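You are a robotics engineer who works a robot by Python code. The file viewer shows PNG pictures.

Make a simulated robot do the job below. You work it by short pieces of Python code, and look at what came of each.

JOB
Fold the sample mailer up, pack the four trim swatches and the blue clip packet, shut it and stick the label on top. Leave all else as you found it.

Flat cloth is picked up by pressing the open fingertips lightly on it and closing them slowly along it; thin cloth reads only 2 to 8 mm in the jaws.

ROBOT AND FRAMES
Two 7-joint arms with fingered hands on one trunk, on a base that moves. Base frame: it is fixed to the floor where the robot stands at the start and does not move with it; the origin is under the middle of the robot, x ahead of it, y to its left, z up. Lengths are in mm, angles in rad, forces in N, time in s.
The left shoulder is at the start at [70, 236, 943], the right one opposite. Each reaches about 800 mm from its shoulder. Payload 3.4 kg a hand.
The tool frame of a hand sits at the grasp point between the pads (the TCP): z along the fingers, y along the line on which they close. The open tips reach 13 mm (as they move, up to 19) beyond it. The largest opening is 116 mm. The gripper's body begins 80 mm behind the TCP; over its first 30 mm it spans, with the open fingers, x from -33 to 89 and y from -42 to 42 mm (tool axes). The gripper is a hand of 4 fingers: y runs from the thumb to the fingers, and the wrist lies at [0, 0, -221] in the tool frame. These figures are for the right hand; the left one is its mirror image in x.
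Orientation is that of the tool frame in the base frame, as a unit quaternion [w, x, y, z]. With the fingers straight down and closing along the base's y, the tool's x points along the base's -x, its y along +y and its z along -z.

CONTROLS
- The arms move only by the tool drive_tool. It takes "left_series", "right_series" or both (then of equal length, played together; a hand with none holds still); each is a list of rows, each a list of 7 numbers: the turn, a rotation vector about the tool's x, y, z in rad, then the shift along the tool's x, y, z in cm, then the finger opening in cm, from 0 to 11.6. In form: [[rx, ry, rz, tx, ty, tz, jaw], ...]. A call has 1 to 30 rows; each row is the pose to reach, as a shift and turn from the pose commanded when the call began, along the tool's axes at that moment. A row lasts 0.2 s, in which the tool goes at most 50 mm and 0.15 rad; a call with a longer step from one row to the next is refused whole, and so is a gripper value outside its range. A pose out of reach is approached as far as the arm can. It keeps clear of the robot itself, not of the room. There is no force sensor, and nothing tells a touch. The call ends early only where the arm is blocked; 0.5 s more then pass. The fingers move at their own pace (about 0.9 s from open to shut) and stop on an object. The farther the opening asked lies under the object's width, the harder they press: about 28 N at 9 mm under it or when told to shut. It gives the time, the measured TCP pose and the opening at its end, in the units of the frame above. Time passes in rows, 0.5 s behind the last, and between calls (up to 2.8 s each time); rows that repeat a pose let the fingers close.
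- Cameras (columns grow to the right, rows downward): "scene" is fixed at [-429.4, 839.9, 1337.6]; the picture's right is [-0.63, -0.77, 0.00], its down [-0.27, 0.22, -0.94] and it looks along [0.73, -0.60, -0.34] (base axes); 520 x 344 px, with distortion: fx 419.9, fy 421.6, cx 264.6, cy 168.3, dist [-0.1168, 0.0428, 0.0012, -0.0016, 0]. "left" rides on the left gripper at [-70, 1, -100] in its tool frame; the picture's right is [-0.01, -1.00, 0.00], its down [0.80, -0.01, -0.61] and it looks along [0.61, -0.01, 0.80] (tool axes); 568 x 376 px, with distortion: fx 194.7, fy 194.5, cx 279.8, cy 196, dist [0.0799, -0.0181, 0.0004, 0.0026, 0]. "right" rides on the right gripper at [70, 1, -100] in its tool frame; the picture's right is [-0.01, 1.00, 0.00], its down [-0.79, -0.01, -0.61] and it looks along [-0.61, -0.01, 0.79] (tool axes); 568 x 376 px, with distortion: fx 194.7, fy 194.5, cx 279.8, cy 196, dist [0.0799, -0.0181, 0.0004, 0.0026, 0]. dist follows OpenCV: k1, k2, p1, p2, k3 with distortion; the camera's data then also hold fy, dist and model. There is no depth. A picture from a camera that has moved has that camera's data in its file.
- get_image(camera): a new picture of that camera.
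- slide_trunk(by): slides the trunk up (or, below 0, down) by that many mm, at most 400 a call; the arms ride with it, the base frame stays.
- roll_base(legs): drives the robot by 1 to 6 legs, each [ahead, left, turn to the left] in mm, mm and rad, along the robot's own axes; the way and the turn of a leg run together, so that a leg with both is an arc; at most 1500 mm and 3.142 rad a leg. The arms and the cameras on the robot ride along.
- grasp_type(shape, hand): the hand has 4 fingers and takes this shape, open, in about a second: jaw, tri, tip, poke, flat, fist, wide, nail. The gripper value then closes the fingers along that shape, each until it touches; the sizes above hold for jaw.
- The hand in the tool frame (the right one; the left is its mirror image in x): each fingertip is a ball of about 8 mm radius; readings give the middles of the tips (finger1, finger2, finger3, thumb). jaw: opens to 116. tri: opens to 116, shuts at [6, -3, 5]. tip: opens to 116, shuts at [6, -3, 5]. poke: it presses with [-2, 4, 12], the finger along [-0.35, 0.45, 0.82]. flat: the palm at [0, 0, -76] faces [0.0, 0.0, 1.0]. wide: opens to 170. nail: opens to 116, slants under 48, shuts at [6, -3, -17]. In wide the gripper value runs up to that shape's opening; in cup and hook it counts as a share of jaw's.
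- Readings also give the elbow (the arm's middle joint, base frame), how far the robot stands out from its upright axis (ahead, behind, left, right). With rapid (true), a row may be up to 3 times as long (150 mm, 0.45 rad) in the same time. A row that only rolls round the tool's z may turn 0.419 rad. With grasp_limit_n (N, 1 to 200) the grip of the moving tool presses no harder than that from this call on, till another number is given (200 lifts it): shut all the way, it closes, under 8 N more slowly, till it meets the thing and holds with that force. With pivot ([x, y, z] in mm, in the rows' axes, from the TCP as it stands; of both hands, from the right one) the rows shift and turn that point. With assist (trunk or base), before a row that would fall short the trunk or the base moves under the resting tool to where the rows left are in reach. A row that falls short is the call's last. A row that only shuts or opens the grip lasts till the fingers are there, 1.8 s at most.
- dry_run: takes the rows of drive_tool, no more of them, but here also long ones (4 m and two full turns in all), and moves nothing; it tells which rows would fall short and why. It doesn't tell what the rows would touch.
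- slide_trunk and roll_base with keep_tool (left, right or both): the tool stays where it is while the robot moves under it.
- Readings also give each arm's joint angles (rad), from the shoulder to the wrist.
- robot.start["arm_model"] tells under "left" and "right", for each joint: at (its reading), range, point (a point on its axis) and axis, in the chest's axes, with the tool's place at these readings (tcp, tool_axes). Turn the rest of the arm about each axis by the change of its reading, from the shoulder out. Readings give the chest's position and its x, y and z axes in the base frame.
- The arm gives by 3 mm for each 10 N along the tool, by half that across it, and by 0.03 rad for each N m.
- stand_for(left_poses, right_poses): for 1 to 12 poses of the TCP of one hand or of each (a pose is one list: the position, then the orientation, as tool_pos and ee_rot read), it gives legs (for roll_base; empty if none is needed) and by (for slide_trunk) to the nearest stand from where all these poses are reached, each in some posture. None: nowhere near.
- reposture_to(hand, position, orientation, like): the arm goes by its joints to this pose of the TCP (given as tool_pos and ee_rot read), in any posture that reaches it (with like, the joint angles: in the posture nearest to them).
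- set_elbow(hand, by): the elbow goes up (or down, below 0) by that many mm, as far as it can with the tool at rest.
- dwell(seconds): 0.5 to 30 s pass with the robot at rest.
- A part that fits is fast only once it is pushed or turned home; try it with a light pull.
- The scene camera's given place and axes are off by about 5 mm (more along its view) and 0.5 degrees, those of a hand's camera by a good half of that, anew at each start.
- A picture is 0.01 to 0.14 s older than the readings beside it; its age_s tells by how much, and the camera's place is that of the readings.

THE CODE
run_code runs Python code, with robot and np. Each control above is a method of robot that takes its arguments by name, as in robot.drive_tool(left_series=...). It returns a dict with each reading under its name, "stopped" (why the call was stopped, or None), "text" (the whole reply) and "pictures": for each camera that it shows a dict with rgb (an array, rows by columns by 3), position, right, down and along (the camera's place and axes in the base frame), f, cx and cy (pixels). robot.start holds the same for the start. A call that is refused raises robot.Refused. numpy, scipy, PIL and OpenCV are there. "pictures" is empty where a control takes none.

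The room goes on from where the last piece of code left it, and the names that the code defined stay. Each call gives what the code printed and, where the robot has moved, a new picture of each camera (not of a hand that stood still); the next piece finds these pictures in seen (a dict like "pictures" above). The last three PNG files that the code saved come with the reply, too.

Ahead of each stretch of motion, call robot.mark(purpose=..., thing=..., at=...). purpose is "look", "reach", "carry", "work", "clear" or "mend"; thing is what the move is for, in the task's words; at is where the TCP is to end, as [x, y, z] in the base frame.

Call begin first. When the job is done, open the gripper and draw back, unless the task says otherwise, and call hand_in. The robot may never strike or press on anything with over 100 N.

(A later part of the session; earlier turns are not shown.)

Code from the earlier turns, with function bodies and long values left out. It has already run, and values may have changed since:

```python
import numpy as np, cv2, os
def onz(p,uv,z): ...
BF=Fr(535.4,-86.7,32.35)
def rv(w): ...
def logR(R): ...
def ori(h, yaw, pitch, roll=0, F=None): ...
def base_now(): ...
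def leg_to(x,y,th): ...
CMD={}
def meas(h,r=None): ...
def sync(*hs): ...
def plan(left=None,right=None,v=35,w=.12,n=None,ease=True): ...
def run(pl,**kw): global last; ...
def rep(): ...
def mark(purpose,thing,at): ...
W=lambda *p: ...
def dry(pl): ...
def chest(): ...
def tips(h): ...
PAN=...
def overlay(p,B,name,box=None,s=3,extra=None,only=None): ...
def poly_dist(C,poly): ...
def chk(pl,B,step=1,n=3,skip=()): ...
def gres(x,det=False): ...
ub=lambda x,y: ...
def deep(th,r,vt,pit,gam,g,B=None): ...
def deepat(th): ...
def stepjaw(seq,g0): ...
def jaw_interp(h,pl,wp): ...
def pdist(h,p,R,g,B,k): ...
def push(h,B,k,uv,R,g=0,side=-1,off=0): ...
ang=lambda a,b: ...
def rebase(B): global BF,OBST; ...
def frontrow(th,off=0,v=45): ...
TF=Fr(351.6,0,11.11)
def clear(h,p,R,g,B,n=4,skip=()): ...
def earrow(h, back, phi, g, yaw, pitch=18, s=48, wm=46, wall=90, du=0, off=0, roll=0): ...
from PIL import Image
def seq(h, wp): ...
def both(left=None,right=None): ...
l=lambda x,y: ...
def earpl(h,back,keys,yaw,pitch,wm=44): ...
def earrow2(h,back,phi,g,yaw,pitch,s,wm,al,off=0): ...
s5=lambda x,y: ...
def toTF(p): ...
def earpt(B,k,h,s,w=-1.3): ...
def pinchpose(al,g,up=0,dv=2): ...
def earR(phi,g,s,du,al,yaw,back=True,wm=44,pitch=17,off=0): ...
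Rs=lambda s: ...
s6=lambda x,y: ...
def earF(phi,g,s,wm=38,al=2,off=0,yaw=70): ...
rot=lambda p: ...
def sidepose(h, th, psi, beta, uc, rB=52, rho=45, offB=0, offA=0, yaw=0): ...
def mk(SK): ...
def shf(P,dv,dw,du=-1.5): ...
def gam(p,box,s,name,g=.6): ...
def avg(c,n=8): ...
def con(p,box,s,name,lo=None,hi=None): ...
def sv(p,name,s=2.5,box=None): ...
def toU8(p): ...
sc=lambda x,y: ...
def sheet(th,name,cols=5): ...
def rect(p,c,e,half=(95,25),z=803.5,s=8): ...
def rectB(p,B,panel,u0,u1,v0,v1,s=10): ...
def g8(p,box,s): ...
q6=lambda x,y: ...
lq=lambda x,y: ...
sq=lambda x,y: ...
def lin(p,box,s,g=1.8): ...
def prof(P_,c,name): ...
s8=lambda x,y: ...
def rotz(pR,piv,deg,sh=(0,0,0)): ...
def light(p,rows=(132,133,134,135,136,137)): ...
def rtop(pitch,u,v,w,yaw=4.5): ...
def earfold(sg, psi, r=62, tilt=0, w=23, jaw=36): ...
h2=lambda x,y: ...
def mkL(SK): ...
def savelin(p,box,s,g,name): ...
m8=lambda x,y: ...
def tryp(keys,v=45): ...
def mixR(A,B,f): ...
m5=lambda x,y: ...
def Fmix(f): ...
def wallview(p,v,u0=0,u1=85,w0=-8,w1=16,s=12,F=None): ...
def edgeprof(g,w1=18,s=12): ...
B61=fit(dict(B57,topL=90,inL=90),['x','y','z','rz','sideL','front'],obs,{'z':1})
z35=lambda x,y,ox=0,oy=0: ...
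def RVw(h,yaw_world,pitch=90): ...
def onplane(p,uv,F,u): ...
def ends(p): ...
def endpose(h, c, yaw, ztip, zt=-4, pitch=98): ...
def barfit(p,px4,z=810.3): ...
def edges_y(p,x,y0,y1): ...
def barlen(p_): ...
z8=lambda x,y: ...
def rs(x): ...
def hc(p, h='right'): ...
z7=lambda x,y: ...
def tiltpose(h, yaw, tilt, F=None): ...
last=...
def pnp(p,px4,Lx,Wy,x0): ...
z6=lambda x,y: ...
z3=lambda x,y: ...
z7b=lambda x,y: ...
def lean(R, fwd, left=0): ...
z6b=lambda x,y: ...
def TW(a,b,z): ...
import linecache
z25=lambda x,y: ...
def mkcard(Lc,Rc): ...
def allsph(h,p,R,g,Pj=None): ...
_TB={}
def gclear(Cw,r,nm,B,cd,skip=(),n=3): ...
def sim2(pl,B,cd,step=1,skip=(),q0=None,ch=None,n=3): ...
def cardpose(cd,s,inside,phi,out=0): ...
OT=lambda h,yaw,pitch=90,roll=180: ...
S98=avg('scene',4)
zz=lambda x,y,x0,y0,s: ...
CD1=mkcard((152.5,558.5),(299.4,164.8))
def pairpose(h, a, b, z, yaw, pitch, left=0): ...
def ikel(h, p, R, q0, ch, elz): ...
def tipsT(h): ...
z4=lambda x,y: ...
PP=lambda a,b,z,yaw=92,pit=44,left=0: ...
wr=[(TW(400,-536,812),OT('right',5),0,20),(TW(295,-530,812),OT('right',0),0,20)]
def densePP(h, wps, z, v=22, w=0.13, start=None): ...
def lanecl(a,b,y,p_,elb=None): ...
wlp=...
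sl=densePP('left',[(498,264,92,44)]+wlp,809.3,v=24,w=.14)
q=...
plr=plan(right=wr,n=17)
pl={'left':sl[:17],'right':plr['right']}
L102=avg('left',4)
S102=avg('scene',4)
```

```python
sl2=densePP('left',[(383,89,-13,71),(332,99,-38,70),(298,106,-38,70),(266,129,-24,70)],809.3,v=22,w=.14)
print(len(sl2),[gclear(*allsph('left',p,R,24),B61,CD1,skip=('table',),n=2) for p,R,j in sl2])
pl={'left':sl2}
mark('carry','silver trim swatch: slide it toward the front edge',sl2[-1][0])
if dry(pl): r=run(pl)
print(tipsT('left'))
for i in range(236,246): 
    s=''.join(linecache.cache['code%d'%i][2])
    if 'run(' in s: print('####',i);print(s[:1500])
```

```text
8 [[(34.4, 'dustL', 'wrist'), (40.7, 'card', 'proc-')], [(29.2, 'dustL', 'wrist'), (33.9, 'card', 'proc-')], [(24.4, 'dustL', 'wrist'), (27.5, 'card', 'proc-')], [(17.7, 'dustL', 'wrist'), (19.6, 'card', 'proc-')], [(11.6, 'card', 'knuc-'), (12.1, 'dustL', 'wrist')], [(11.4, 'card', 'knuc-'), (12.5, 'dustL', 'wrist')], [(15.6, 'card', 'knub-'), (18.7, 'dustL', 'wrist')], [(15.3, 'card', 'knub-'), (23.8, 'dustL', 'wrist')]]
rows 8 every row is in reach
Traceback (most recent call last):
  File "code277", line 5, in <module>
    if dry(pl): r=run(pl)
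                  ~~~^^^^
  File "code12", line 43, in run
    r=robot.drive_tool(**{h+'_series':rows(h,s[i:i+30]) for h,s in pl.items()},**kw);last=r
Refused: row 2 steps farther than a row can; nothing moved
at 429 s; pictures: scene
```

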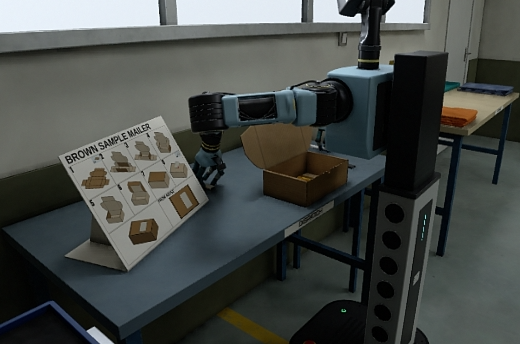

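```python
sl2=densePP('left',[(383,89,-13,71),(332,99,-38,70),(298,106,-38,70),(266,129,-24,70)],809.3,v=22,w=.105)
pp_=[CMD['left']]+sl2;print([round(np.linalg.norm(logR(a[1].T@b[1])),3) for a,b in zip(pp_,pp_[1:])])
pl={'left':sl2}
mark('carry','silver trim swatch: slide it toward the front edge',sl2[-1][0])
r=run(pl)
print(tipsT('left'))
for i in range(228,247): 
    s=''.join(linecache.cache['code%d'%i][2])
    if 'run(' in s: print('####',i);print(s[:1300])
```

```text
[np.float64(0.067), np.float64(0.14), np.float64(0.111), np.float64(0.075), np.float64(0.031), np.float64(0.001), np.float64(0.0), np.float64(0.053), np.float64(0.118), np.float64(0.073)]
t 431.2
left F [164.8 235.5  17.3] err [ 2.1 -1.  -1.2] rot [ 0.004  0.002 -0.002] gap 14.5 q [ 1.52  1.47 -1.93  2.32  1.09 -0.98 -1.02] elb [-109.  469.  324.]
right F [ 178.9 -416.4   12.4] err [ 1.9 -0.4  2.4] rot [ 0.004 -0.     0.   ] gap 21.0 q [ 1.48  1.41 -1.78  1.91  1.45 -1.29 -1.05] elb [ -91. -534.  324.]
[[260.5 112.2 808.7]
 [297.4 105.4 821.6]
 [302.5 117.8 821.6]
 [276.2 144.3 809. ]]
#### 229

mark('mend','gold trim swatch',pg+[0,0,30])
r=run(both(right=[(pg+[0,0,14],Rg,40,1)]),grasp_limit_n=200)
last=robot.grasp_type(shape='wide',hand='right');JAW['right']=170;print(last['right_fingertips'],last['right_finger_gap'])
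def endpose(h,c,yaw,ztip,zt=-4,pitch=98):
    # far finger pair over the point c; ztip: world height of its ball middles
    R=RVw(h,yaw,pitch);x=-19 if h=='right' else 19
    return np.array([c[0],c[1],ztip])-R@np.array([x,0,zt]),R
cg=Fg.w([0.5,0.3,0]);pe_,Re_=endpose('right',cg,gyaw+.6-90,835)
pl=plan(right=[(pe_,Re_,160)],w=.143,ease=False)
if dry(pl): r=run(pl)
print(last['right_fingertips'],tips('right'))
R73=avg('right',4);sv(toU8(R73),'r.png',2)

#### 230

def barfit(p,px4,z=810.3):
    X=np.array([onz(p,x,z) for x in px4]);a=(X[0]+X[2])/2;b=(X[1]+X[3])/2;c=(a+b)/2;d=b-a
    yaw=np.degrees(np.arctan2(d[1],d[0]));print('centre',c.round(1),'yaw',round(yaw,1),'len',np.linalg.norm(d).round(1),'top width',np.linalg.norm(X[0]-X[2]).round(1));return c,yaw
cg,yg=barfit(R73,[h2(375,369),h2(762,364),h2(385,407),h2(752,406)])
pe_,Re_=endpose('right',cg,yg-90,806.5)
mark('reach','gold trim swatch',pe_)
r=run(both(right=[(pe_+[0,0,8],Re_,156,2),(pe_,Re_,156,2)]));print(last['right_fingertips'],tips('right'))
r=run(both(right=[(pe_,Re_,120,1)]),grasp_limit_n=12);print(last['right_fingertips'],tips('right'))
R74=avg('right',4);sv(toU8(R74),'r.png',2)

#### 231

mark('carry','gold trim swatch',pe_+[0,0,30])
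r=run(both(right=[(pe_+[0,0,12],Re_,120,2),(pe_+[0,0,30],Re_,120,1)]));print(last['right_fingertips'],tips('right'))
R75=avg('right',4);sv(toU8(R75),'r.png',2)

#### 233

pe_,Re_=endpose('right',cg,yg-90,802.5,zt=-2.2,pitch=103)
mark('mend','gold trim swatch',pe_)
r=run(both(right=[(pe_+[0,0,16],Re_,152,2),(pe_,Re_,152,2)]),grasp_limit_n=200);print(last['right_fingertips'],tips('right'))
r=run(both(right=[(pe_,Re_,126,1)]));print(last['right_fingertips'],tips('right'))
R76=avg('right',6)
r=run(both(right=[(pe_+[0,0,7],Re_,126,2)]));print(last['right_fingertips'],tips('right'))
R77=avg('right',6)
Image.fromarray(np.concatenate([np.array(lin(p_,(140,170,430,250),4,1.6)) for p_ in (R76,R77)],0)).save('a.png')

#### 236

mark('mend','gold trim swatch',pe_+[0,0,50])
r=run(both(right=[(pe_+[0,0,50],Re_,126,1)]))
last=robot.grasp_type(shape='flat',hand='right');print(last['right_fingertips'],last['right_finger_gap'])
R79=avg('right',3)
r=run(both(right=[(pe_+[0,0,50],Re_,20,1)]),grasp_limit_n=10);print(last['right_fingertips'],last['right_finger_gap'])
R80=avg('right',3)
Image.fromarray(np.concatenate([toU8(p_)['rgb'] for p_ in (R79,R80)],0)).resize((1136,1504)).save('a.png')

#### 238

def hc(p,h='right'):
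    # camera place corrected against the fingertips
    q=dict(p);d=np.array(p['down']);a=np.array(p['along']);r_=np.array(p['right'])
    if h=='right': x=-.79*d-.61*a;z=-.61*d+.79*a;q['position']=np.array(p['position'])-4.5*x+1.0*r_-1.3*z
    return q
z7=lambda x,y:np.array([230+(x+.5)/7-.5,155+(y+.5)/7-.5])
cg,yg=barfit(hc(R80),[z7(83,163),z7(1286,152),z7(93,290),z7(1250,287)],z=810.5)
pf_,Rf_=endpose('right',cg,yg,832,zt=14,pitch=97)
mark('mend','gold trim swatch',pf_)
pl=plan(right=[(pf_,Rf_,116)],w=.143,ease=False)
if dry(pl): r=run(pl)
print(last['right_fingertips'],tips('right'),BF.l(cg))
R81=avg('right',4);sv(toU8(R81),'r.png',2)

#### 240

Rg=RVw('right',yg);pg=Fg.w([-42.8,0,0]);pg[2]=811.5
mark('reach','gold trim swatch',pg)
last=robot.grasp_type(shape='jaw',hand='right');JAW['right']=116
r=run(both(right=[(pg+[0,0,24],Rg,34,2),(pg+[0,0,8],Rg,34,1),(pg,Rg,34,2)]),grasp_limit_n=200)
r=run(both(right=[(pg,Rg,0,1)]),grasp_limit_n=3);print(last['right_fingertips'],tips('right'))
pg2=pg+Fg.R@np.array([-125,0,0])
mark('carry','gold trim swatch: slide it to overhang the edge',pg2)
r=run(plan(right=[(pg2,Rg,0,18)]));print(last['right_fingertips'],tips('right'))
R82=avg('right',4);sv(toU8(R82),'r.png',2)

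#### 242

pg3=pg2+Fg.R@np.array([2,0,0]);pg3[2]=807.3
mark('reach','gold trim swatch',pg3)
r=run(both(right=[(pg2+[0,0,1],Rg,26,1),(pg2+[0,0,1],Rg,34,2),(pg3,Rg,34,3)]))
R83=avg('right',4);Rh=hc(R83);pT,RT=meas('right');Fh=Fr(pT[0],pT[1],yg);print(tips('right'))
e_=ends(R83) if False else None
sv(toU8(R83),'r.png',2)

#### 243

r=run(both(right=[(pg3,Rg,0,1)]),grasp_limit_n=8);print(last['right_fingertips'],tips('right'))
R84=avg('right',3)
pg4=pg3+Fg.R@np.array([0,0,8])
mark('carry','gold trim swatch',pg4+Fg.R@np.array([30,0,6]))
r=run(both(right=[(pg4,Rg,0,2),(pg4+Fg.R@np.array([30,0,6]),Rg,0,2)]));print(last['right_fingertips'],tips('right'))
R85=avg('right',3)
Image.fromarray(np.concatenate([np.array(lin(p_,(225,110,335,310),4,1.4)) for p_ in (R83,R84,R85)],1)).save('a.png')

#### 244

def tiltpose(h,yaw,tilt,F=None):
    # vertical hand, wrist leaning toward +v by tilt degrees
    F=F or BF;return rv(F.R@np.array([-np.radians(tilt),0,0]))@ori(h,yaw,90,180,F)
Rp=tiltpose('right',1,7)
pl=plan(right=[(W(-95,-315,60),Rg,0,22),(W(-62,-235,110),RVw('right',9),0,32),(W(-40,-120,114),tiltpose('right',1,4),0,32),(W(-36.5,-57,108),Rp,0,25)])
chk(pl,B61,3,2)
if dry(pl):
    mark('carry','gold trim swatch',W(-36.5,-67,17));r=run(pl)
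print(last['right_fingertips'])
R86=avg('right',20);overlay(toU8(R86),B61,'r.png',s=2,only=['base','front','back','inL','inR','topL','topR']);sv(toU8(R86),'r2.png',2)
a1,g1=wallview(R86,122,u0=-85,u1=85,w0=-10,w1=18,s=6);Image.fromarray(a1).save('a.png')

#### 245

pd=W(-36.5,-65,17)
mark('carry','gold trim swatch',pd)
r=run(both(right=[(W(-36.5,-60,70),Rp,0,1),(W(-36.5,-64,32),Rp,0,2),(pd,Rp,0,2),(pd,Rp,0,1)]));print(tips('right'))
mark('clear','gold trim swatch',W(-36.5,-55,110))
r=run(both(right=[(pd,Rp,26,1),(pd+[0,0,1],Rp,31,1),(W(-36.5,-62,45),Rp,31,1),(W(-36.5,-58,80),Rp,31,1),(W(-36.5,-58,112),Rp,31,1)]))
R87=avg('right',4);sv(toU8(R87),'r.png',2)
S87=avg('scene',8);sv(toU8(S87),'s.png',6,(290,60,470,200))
at 431 s; pictures: scene, left
```

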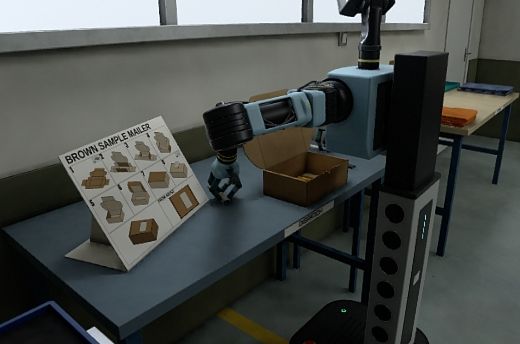

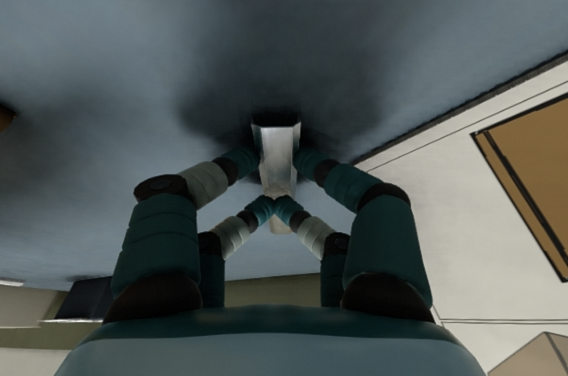

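```python
tg=TF.w([-358,-118,0]);leg=leg_to(tg[0],tg[1],np.radians(TF.a));print(leg,toTF(np.r_[base_now()[:2],0]))
oldC=dict(CMD);ch0=chest()
mark('carry','white and silver trim swatches: slide them to the front edge',TW(48,-498,812))
last=robot.roll_base(legs=[leg]);print(last['stopped']);sync();rep()
print(tipsT('left'),tipsT('right'),toTF(np.r_[base_now()[:2],0]),base_now(),chest())
L103=avg('left',6);R103=avg('right',6);savelin(L103,(0,0,568,376),2,1.3,'l.png');savelin(R103,(0,0,568,376),2,1.3,'r.png')
```

```text
[-247.76805864316484, 27.550017579680063, 0.0019060798965699899] [-110.3 -145.8 -802. ]
None
t 433.4
left F [-82.  263.   18.8] err [0. 0. 0.] rot [0. 0. 0.] gap 14.6 q [ 1.52  1.47 -1.93  2.32  1.09 -0.98 -1.02] elb [-353.  499.  321.]
right F [ -69.4 -387.6   12.6] err [0. 0. 0.] rot [0. 0. 0.] gap 21.0 q [ 1.48  1.41 -1.79  1.91  1.46 -1.29 -1.05] elb [-335. -511.  319.]
[[ 13.7 139.6 810.2]
 [ 50.6 132.9 823.2]
 [ 55.7 145.4 823.1]
 [ 27.9 170.8 810.8]] [[  28.7 -482.5  811.1]
 [  67.5 -482.7  811.2]
 [  67.8 -518.8  810.7]
 [  29.5 -519.2  810.4]] [-359.6 -121.6 -802. ] [  22.2   -188.6      0.199] [  22.1        -187.7        1135.6           0.19463026]
at 433 s; pictures: scene, right, left, l.png, r.png
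```

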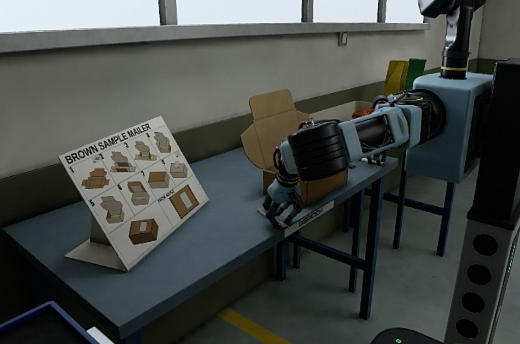

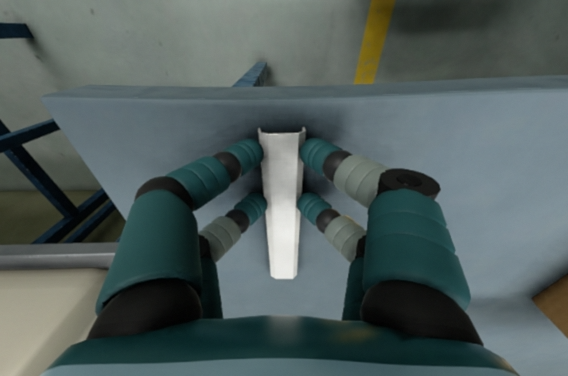

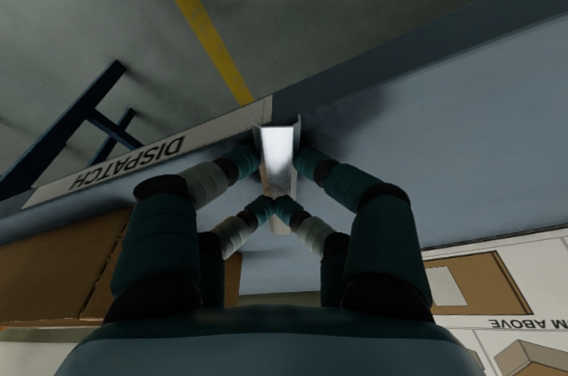

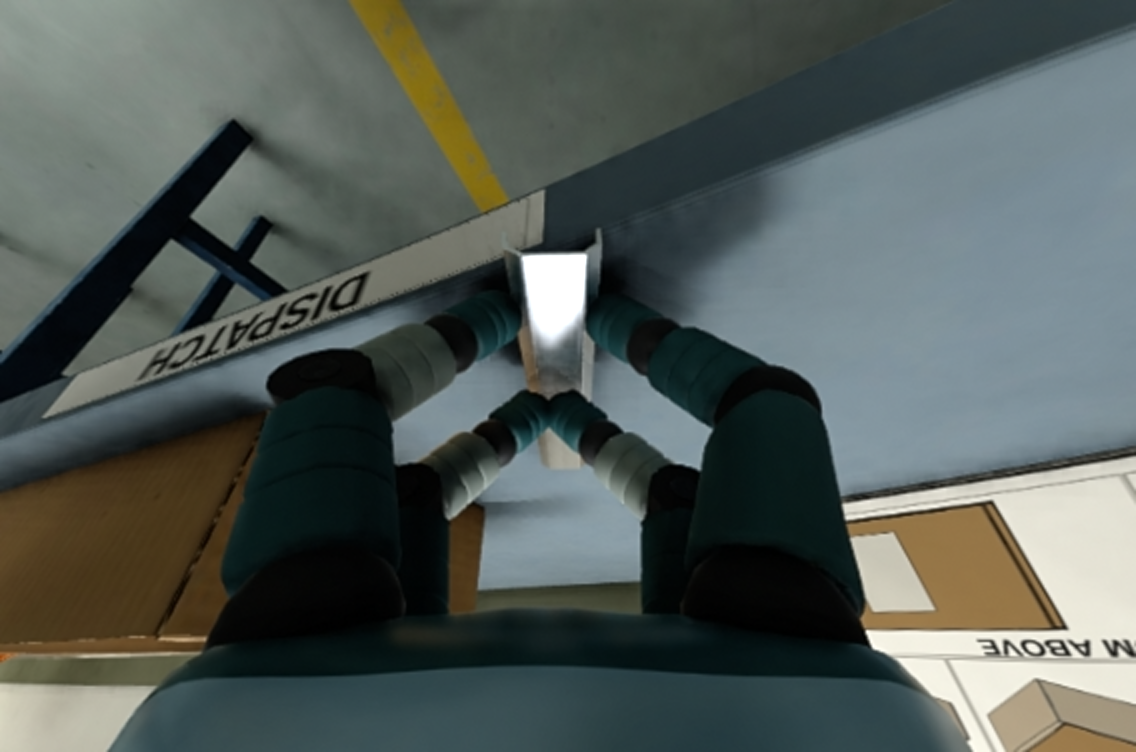

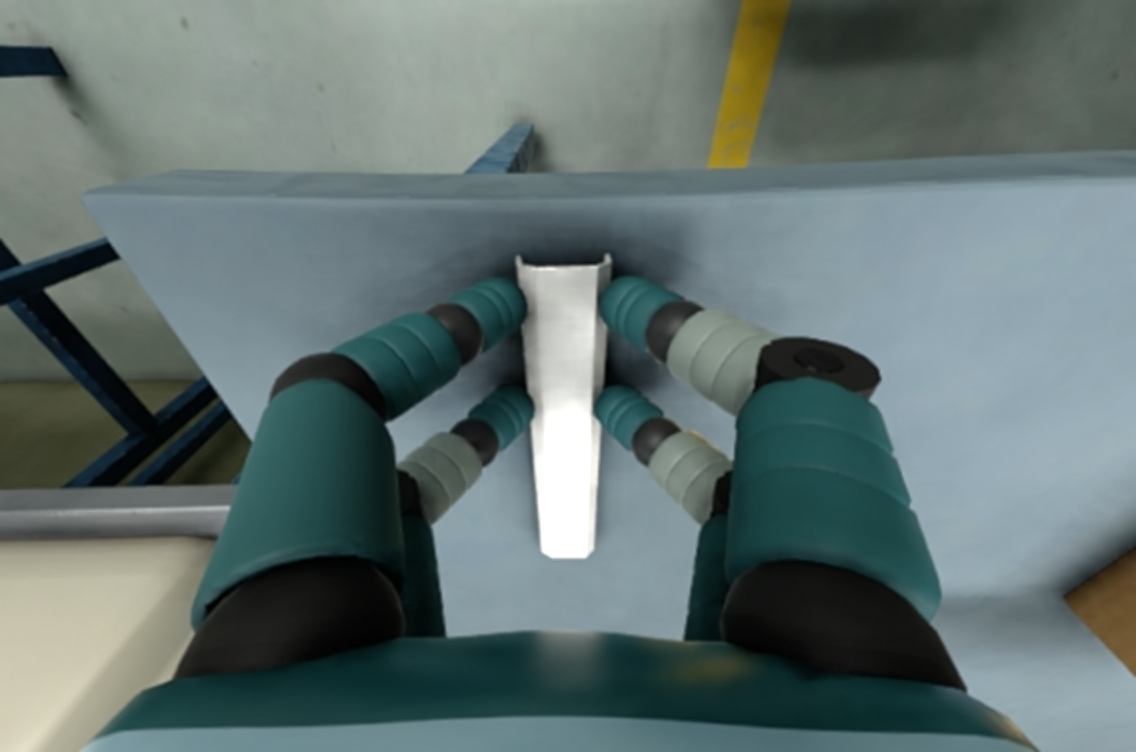

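```python
ch1=chest();dth=ch1[3]-ch0[3];Rz=rv(np.array([0,0,dth]))
for h in CMD:
    p,R=oldC[h];pn=Rz@(p-ch0[:3])+ch1[:3];pn[2]=p[2];print(h,(meas(h)[0]-pn).round(1));CMD[h]=(pn,Rz@R)
Rh=hc(R103)
print('edge right',[toTF(onz(Rh,h2(*k),801.5)).round(1) for k in((90,196),(330,198),(560,199),(800,193),(1100,181))])
c_,y_=barfit(Rh,[h2(527,266),h2(545,558),h2(602,265),h2(588,558)],z=811);print(toTF(c_),y_-TF.a)
print('edge left',[toTF(onz(L103,h2(*k),801.5)).round(1) for k in((46,418),(300,330),(542,243),(800,152),(1100,40))])
c2,y2=barfit(L103,[h2(523,253),h2(547,469),h2(586,253),h2(578,469)],z=811);print(toTF(c2),y2-TF.a,toTF(onz(L103,h2(554,253),811)))
overlay(toU8(L103),B61,'l.png',s=2,only=['front','sideL']);S103=avg('scene',6);overlay(toU8(S103),B61,'s.png',box=(225,80,400,240),s=5,only=['dustL','lid','sideL','front','tuck'])
```

```text
left [4.  0.6 0.3]
right [3.  2.3 2.6]
edge right [array([   7.2, -615.8,   -0.5]), array([   6.9, -558.6,   -0.5]), array([   7.2, -500.7,   -0.5]), array([   7.8, -441.2,   -0.5]), array([   8.1, -373.3,   -0.5])]
centre [ 538.3 -472.7  811. ] yaw 11.1 len 143.0 top width 19.5
[  92.2 -499.8    9. ] -0.058844637346602724
edge left [array([  3.2, -87.1,  -0.5]), array([ 3.4, 70. , -0.5]), array([  3.5, 161.3,  -0.5]), array([  5.9, 221.6,  -0.5]), array([  6.4, 266.1,  -0.5])]
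centre [390.6 149.6 811. ] yaw -11.0 len 142.5 top width 15.6
[ 67.1 139.3   9. ] -22.131551390933637 [  1.  166.1   9. ]
at 433 s; pictures: l.png, s.png
```

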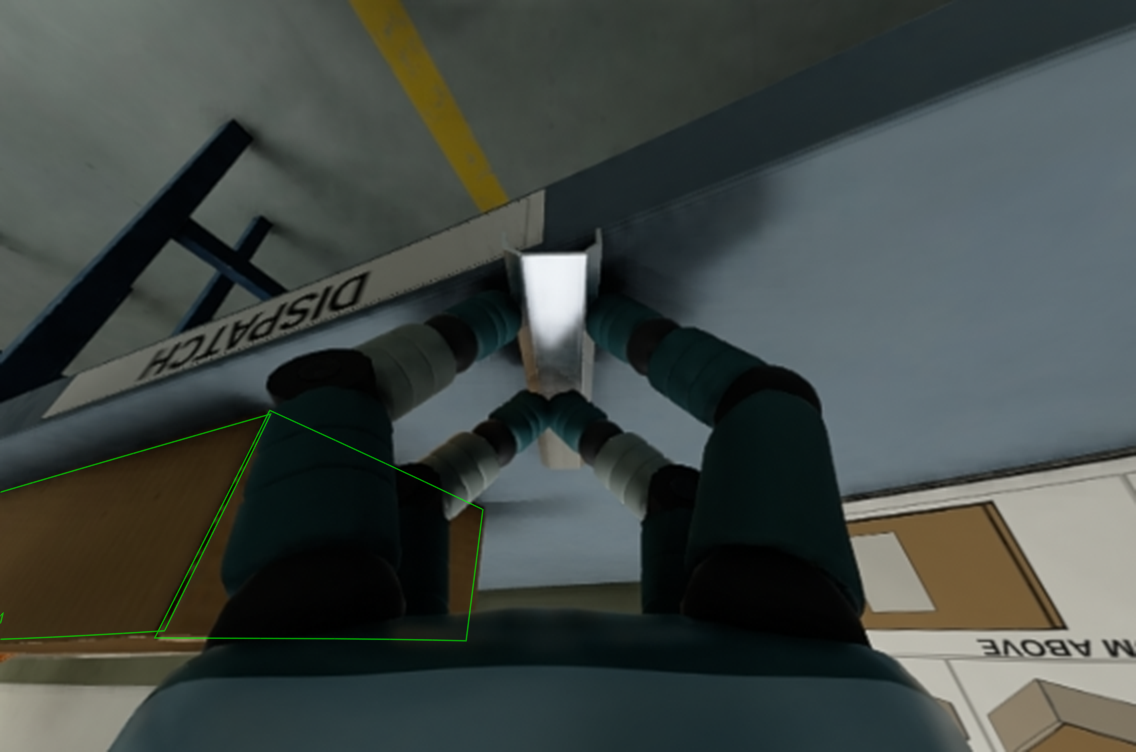

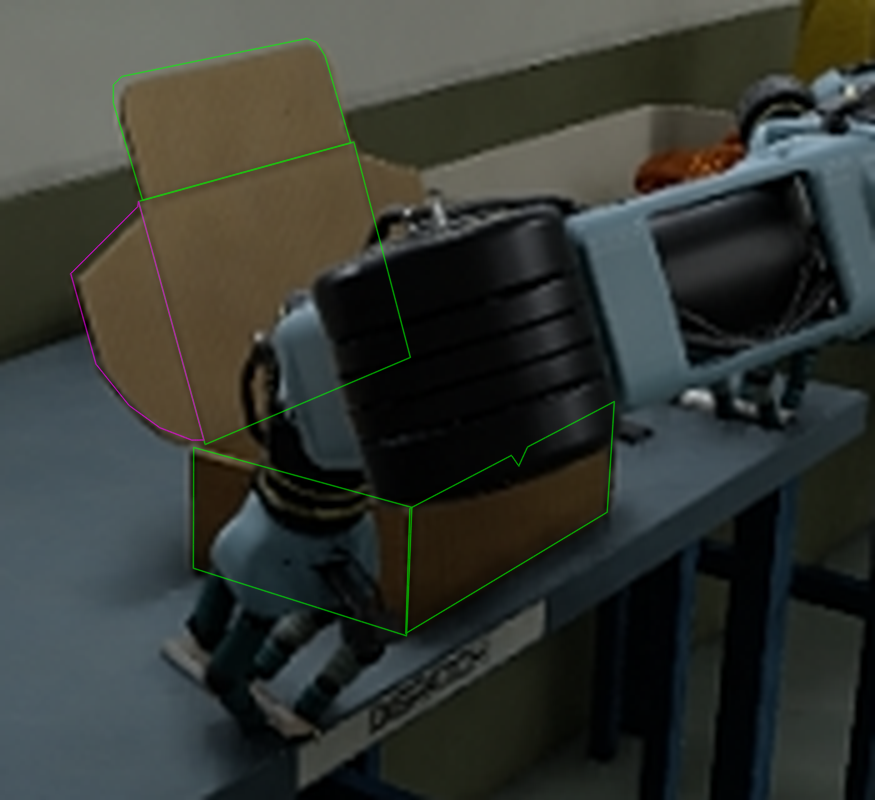

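```python
Rw=OT('right',0);pe=TW(-28,-502,812);pe2=TW(-27,-502,807.3)
Rs=OT('left',-22.1);ps=TW(24,154,812.5)
pl0=CMD['left']
pl=both(right=[(TW(36,-502,812),Rw,0,1),(TW(-20,-502,812),Rw,0,3),(pe,Rw,0,1),(pe+[0,0,1],Rw,26,1),(pe+[0,0,1],Rw,34,2),(pe2,Rw,34,3)],
        left=[(pl0[0],pl0[1],35,1),(TW(27,153,818),OT('left',-23,84),35,2),(ps+[0,0,1.5],Rs,35,1),(ps,Rs,35,2),(ps,Rs,0,5)])
mark('reach','white trim swatch: slide it to overhang and grip it there; silver trim swatch: cage it',pe2)
if dry(pl): r=run(pl)
print(tipsT('left'),tipsT('right'))
L104=avg('left',4);R104=avg('right',4)
Image.fromarray(np.concatenate([np.array(lin(p_,(205,90,365,300),4,1.1)) for p_ in (L104,R104)],1)).save('a.png')
```

```text
rows 11 every row is in reach
t 436.6
left F [-90.9 266.9  11.3] err [ 3.1 -1.1  0.8] rot [0.003 0.003 0.001] gap 21.1 q [ 1.55  1.23 -1.88  2.11  1.39 -1.29 -1.04] elb [-292.  476.  325.]
right F [-139.7 -386.5    6.3] err [5.3 1.5 1. ] rot [ 0.006  0.001 -0.002] gap 34.4 q [ 1.42  1.64 -1.79  2.17  1.36 -1.26 -1.01] elb [-400. -520.  327.]
[[  2.3 142.5 808.1]
 [ 37.9 129.1 809. ]
 [ 52.  162.4 809.1]
 [ 16.  175.4 809.5]] [[ -40.2 -475.2  803.5]
 [  -3.  -475.8  804.1]
 [  -2.  -525.3  804.5]
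 [ -41.4 -525.7  803.2]]
at 437 s; pictures: scene, right, left, a.png
```

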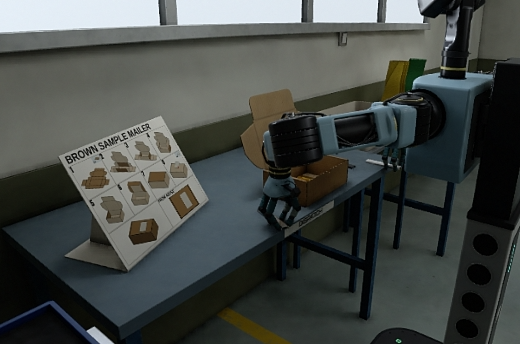

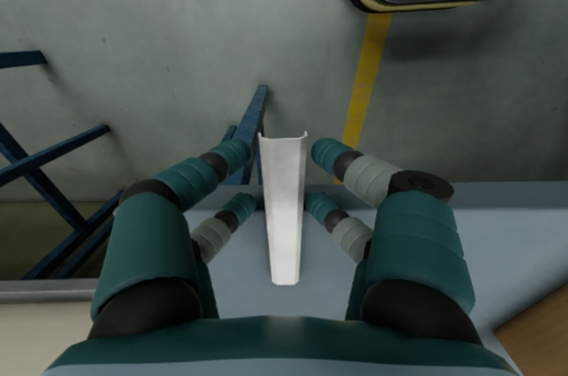

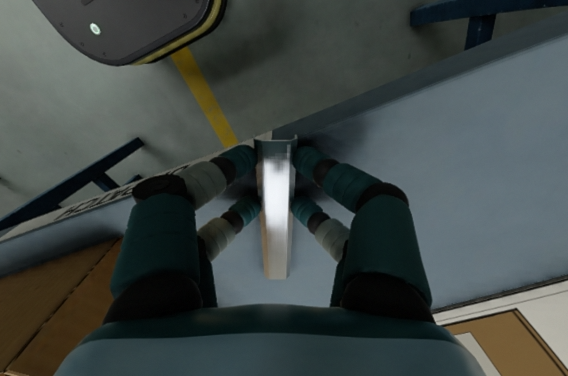

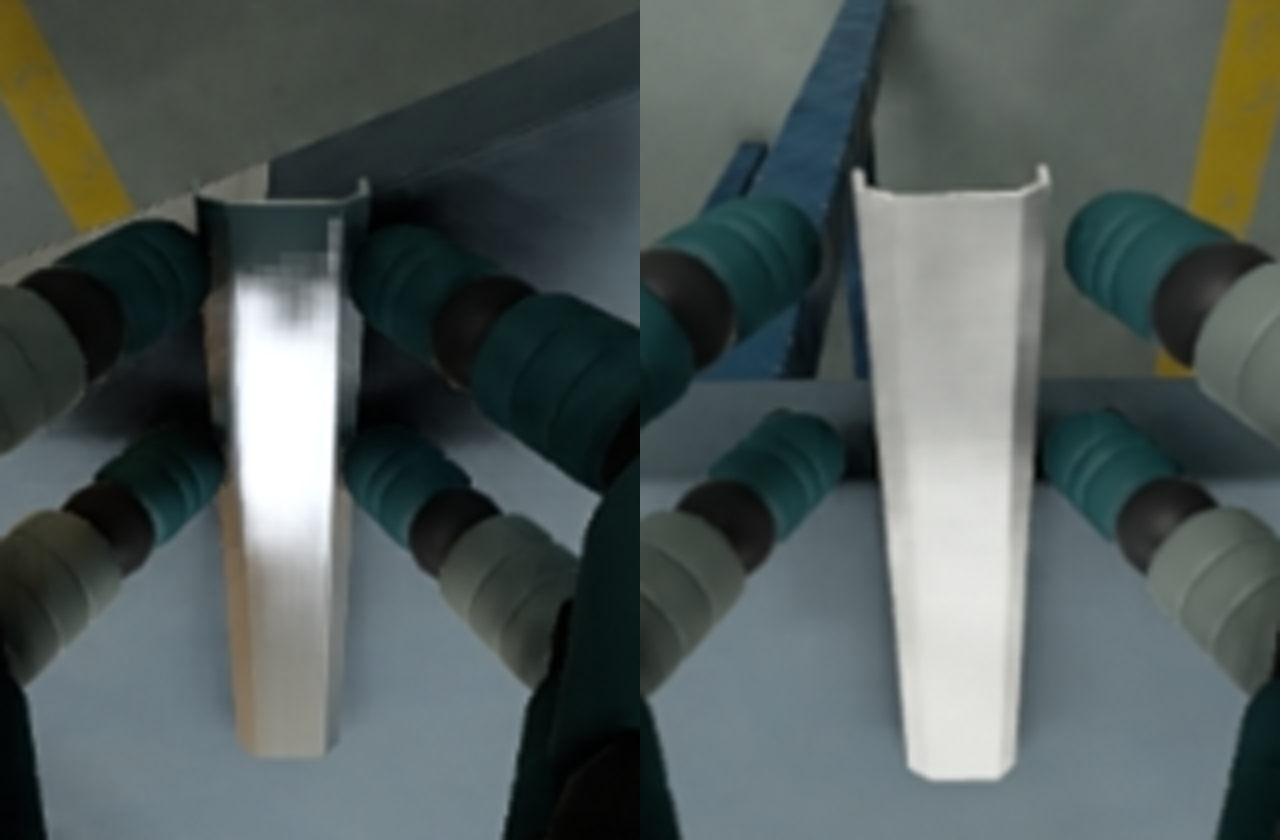

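```python
CMD['right']=(CMD['right'][0]+[3,2.3,2.6],CMD['right'][1]);CMD['left']=(CMD['left'][0]+[4,.6,.3],CMD['left'][1])
p3,R3=CMD['right']
mark('reach','white trim swatch',p3)
r=run(both(right=[(p3,R3,0,1)]),grasp_limit_n=8);print(tipsT('right'))
p4=p3+[0,0,8];p5=p4+TF.R@[28,0,10]
mark('carry','white trim swatch',p5)
r=run(both(right=[(p4,R3,0,2),(p5,R3,0,2)]));print(tipsT('right'))
R105=avg('right',4)
Image.fromarray(np.concatenate([np.array(lin(p_,(205,90,365,320),4,1.1)) for p_ in (R104,R105)],1)).save('a.png')
```

```text
t 437.9
left F [-90.9 266.9  11.3] err [-1.  -1.   0.5] rot [0.003 0.003 0.001] gap 21.1 q [ 1.55  1.23 -1.88  2.11  1.39 -1.29 -1.04] elb [-292.  476.  325.]
right F [-139.8 -386.5    6.1] err [ 1.8 -0.1 -1.8] rot [ 0.006  0.001 -0.002] gap 22.1 q [ 1.42  1.64 -1.79  2.17  1.36 -1.26 -1.01] elb [-400. -520.  327.]
[[ -40.4 -480.5  803.9]
 [  -3.8 -481.3  804.6]
 [  -4.  -518.3  804.4]
 [ -41.1 -518.7  804.2]]
t 439.3
left F [-90.9 266.9  11.3] err [-1.  -1.   0.5] rot [0.003 0.003 0.001] gap 21.1 q [ 1.55  1.23 -1.88  2.11  1.39 -1.29 -1.04] elb [-292.  476.  325.]
right F [-113.4 -386.8   23.6] err [ 0.2 -0.4 -2.3] rot [ 0.006  0.001 -0.002] gap 22.1 q [ 1.45  1.57 -1.74  2.09  1.43 -1.32 -1.02] elb [-382. -515.  326.]
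[[ -14.  -480.8  821.4]
 [  22.6 -481.6  822.1]
 [  22.5 -518.6  821.9]
 [ -14.6 -519.   821.7]]
at 439 s; pictures: scene, right, a.png
```

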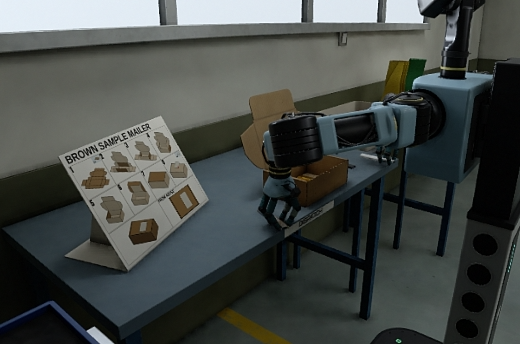

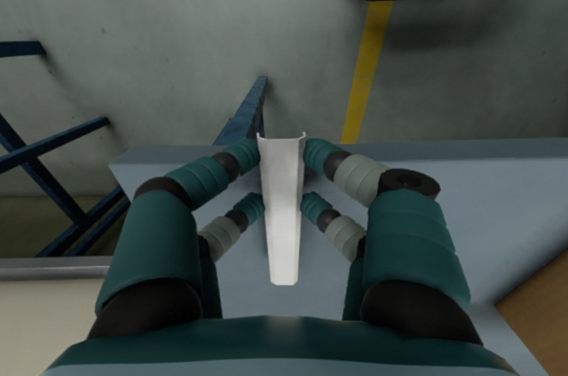

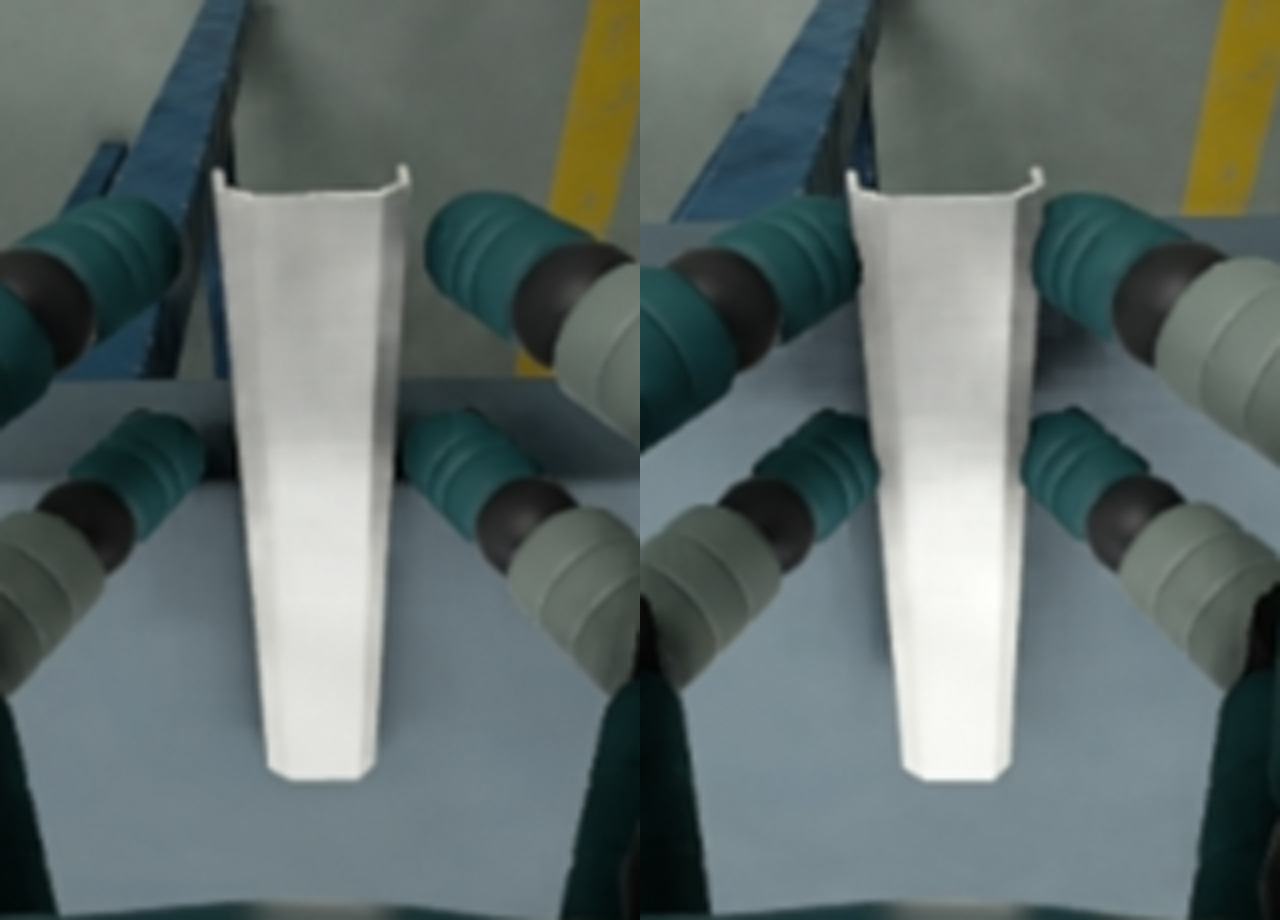

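```python
Rb=ori('right',.8,90,180)
plr=plan(right=[(W(-85,-320,72),Rb,0,30),(W(-62,-215,110),Rb,0,38),(W(-44,-100,114),Rb,0,38),(W(-38,-18,104),Rb,0,30)])
Rs0=OT('left',0);pe=TW(-25.5,172,812.5);pe2=TW(-24.5,172,809.6)
sL=seq('left',[(TW(20,157,812.5),OT('left',-18),0,1),(TW(-18,170,812.5),OT('left',-2),0,3),(pe,Rs0,0,1),(pe+[0,0,1],Rs0,26,1),(pe+[0,0,1],Rs0,34,2),(pe2,Rs0,34,2)])
N=len(plr['right']);sL+= [sL[-1]]*(N-len(sL));pl={'left':sL,'right':plr['right']}
chk({'right':plr['right']},B61,2,2)
mark('carry','white trim swatch to the mailer; silver trim swatch to its overhang',W(-38,-18,104))
if dry(pl): r=run(pl)
print(tipsT('left'),tipsT('right'))
L106=avg('left',4);R106=avg('right',6)
savelin(L106,(205,90,365,320),4,1.1,'a.png');overlay(toU8(hc(R106)),B61,'r.png',s=2,only=['base','front','back','inL','inR','topL','topR'])
```

```text
r 0 [-108. -377.   34.] [(22, 'table', 'tipb+'), (194, 'sideR', 'knub+')] hands 540
r 2 [ -88. -332.   66.] [(53, 'table', 'tipc+'), (149, 'sideR', 'knub+')] hands 497
r 4 [ -73. -270.   96.] [(83, 'table', 'tipc+'), (97, 'sideR', 'knub+')] hands 440
r 6 [ -59. -197.  111.] [(49, 'sideR', 'disb+'), (50, 'topR', 'disb+')] hands 370
r 8 [ -47. -123.  114.] [(14, 'topR', 'tipc-'), (15, 'sideR', 'tipc-')] hands 296
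r 10 [-40. -59. 111.] [(23, 'front', 'tipc+'), (49, 'inR', 'disc-')] hands 234
r 12 [-38. -18. 104.] [(20, 'front', 'tipc+'), (75, 'inR', 'knuc-')] hands 193
rows 13 every row is in reach
t 443.2
left F [-141.1  284.1    7.5] err [ 1.4 -1.9 -0.1] rot [ 0.006 -0.001  0.004] gap 34.7 q [ 1.5   1.42 -1.9   2.3   1.29 -1.29 -0.64] elb [-341.  496.  323.]
right F [-37.1 -19.3 103. ] err [ 0.9 -1.3 -1. ] rot [ 0.004 -0.    -0.002] gap 22.2 q [ 1.59  0.35 -1.62  1.68  1.58 -1.52 -0.26] elb [-138. -311.  340.]
[[-41.2 144.9 804.9]
 [ -4.3 145.1 804.9]
 [ -4.  195.2 804.6]
 [-40.8 195.  804.4]] [[  62.1 -113.6  900.8]
 [  98.7 -113.9  901.5]
 [  99.1 -150.9  901.3]
 [  62.  -151.8  901.1]]
at 443 s; pictures: scene, right, left, a.png, r.png
```

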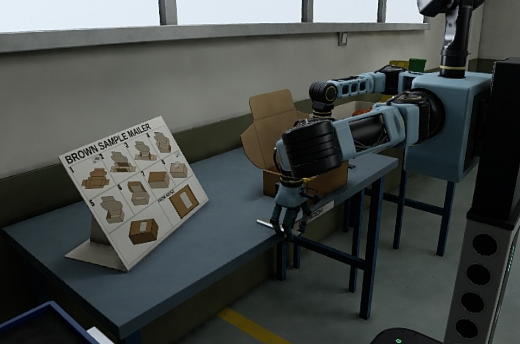

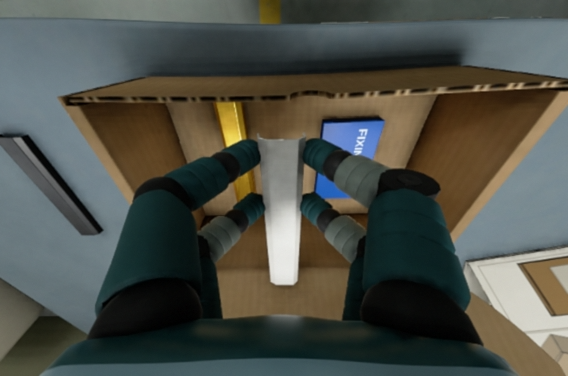

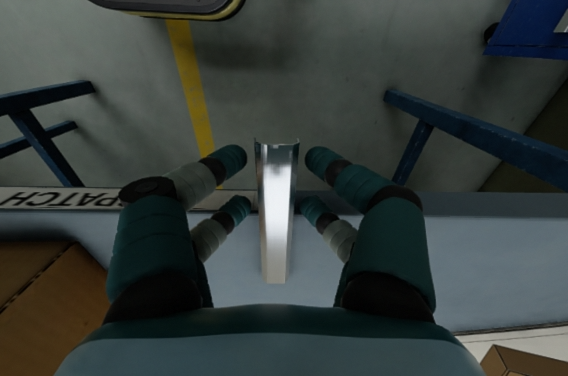

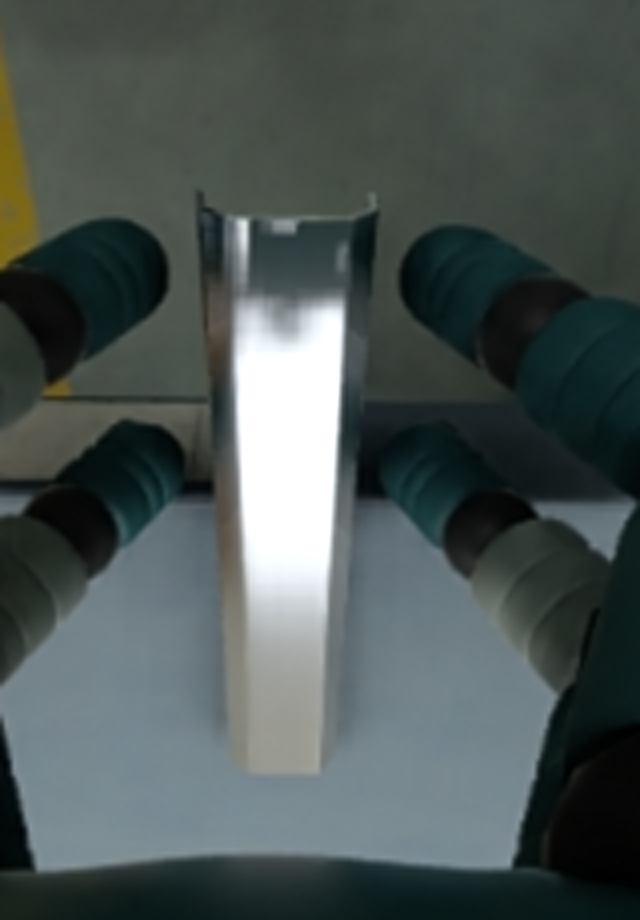

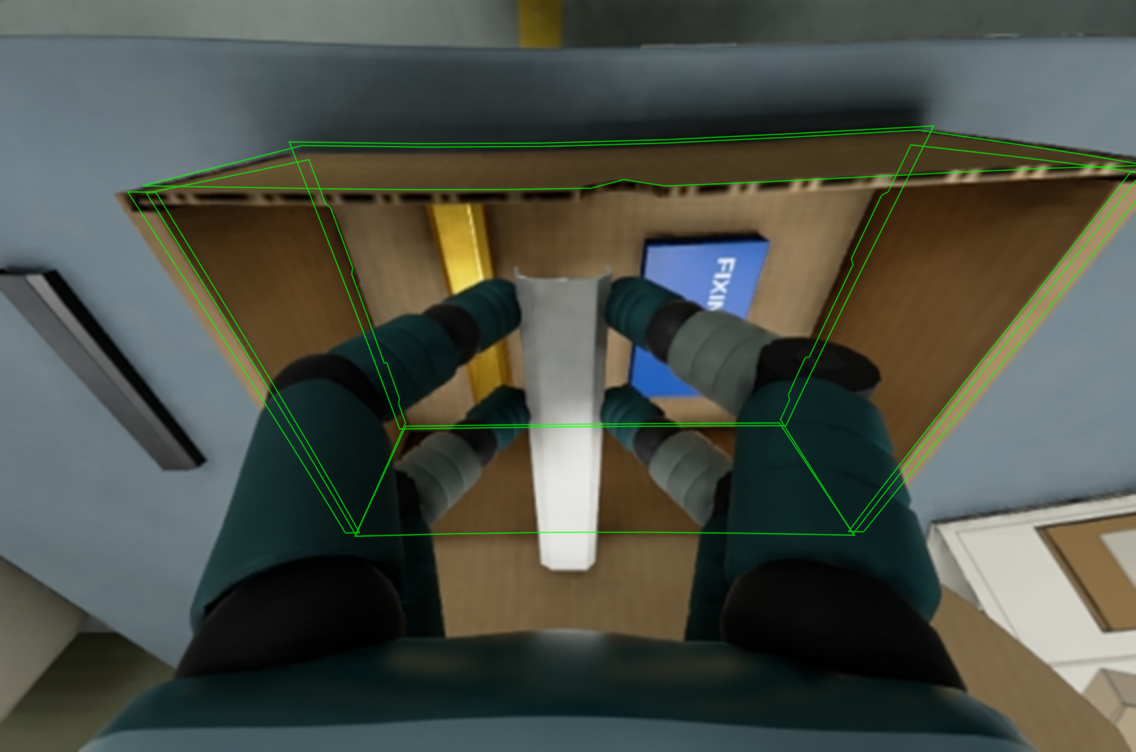

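```python
Rh=hc(R106)
print('gold',[BF.l(onz(Rh,h2(*k),810)).round(1) for k in((430,207),(484,205),(505,340),(512,385),(470,385))])
print('packet',[BF.l(onz(Rh,h2(*k),816)).round(1) for k in((646,245),(769,241),(632,392))])
cb,yb=barfit(Rh,[h2(8,273),h2(164,470),h2(42,271),h2(192,468)],z=811);print(toTF(cb),yb-TF.a)
print('front top',[BF.l(onz(Rh,h2(*k),889)).round(1) for k in((300,198),(900,178))],'floor back',BF.l(onz(Rh,h2(650,426),805)))
c2,y2=barfit(Rh,[h2(530,280),h2(545,570),h2(598,279),h2(590,570)],z=meas('right')[0][2]+3);print(BF.l(c2))
```

```text
gold [array([-57.8, -77.9,   8. ]), array([-58.9, -53.4,   8. ]), array([ 10.9, -50.3,   8. ]), array([ 43.1, -48.7,   8. ]), array([ 43.1, -74.8,   8. ])]
packet [array([-43.2,  21.2,  14. ]), array([-43.9,  76.6,  14. ]), array([43.9, 25. , 14. ])]
centre [ 588.1 -355.4  811. ] yaw 6.2 len 141.4 top width 16.5
[ 163.6 -394.3    9. ] -4.900953281447016
front top [array([-77.5, -87. ,  87. ]), array([-81.2,  65.9,  87. ])] floor back [82.35523944 43.24970677  3.        ]
centre [ 500.  -104.1  908. ] yaw 12.1 len 143.3 top width 17.2
[  7.54798616 -16.70415683 106.        ]
at 443 s; pictures: none, as the robot has not moved
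```

```python
pd=W(-38.5,-16,17)
pL,RL=CMD['left']
sL=seq('left',[(pL,RL,0,4),(pL+[0,0,8],RL,0,2),(pL+[0,0,18]+TF.R@[28,0,0],RL,0,2)])
sR=seq('right',[(W(-38.5,-16,70),Rb,0,1),(W(-38.5,-16,32),Rb,0,2),(pd,Rb,0,2),(pd,Rb,0,1),(pd,Rb,26,1),(pd+[0,0,1],Rb,31,1)])
pl={'left':sL,'right':sR}
mark('carry','white trim swatch into the mailer; silver trim swatch: grip and lift',pd)
r=run(pl,grasp_limit_n=8);print(tipsT('left'),tips('right'))
db=np.array([np.cos(np.radians(yb)),np.sin(np.radians(yb)),0]);pk=cb-43.5*db-TF.R@[1.5,-.5,0];pk[2]=812;Rk=RVw('right',yb)
plr=plan(right=[(W(-38.5,-17,50),Rb,31,24),(W(-38,-26,104),Rb,31,36),(W(-36,-110,118),Rb,35,45),(W(-24,-200,112),Rk,35,45),(W(-2,-268,70),Rk,35,45),(pk+[0,0,26],Rk,35,30)])
chk(plr,B61,1,2)
L107=avg('left',4);savelin(L107,(205,90,365,320),4,1.1,'a.png')
```

```text
t 445.4
left F [-113.9  285.8   26. ] err [ 0.6 -0.2  0.4] rot [0.006 0.001 0.004] gap 22.4 q [ 1.54  1.36 -1.84  2.22  1.38 -1.34 -0.69] elb [-325.  489.  324.]
right F [-38.3 -16.9  16.6] err [ 0.2 -0.9 -1.4] rot [ 0.004 -0.    -0.002] gap 30.2 q [ 1.47  0.31 -1.74  1.62  1.46 -1.37 -0.26] elb [-141. -302.  300.]
[[-14.4 153.  824.3]
 [ 23.1 153.1 824.4]
 [ 22.4 189.2 824.2]
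 [-15.1 188.7 824. ]] [[-58.    6.4  11.9]
 [-19.8   5.8  12.6]
 [-18.6 -40.5  12.3]
 [-57.  -40.   11.3]]
r 0 [-39. -16.  27.] [(10, 'base', 'tipc+'), (10, 'front', 'proc+')] hands 195
r 1 [-39. -17.  50.] [(11, 'front', 'knuc+'), (33, 'base', 'tipc+')] hands 197
r 2 [-38. -21.  85.] [(15, 'front', 'tipc-'), (56, 'inR', 'knuc-')] hands 207
r 3 [-38. -31. 107.] [(22, 'front', 'tipc-'), (58, 'inR', 'disc-')] hands 217
r 4 [-37. -71. 115.] [(27, 'front', 'tipc+'), (28, 'inR', 'tipc-')] hands 257
r 5 [ -36. -116.  118.] [(20, 'topR', 'tipc-'), (21, 'sideR', 'tipc-')] hands 303
r 6 [ -31. -157.  116.] [(16, 'topR', 'tipc+'), (18, 'inR', 'tipc+')] hands 343
r 7 [ -25. -196.  113.] [(34, 'sideR', 'tipc+'), (35, 'topR', 'tipc+')] hands 382
r 8 [ -14. -235.   99.] [(61, 'sideR', 'midc+'), (62, 'topR', 'midc+')] hands 419
r 9 [  -3. -265.   74.] [(62, 'table', 'tipc+'), (76, 'sideR', 'knuc+')] hands 447
r 10 [   0. -275.   50.] [(37, 'table', 'tipc+'), (80, 'sideR', 'knuc+')] hands 455
r 11 [   1. -276.   36.] [(23, 'table', 'tipc+'), (81, 'sideR', 'knuc+')] hands 456
at 445 s; pictures: scene, right, left, a.png
```

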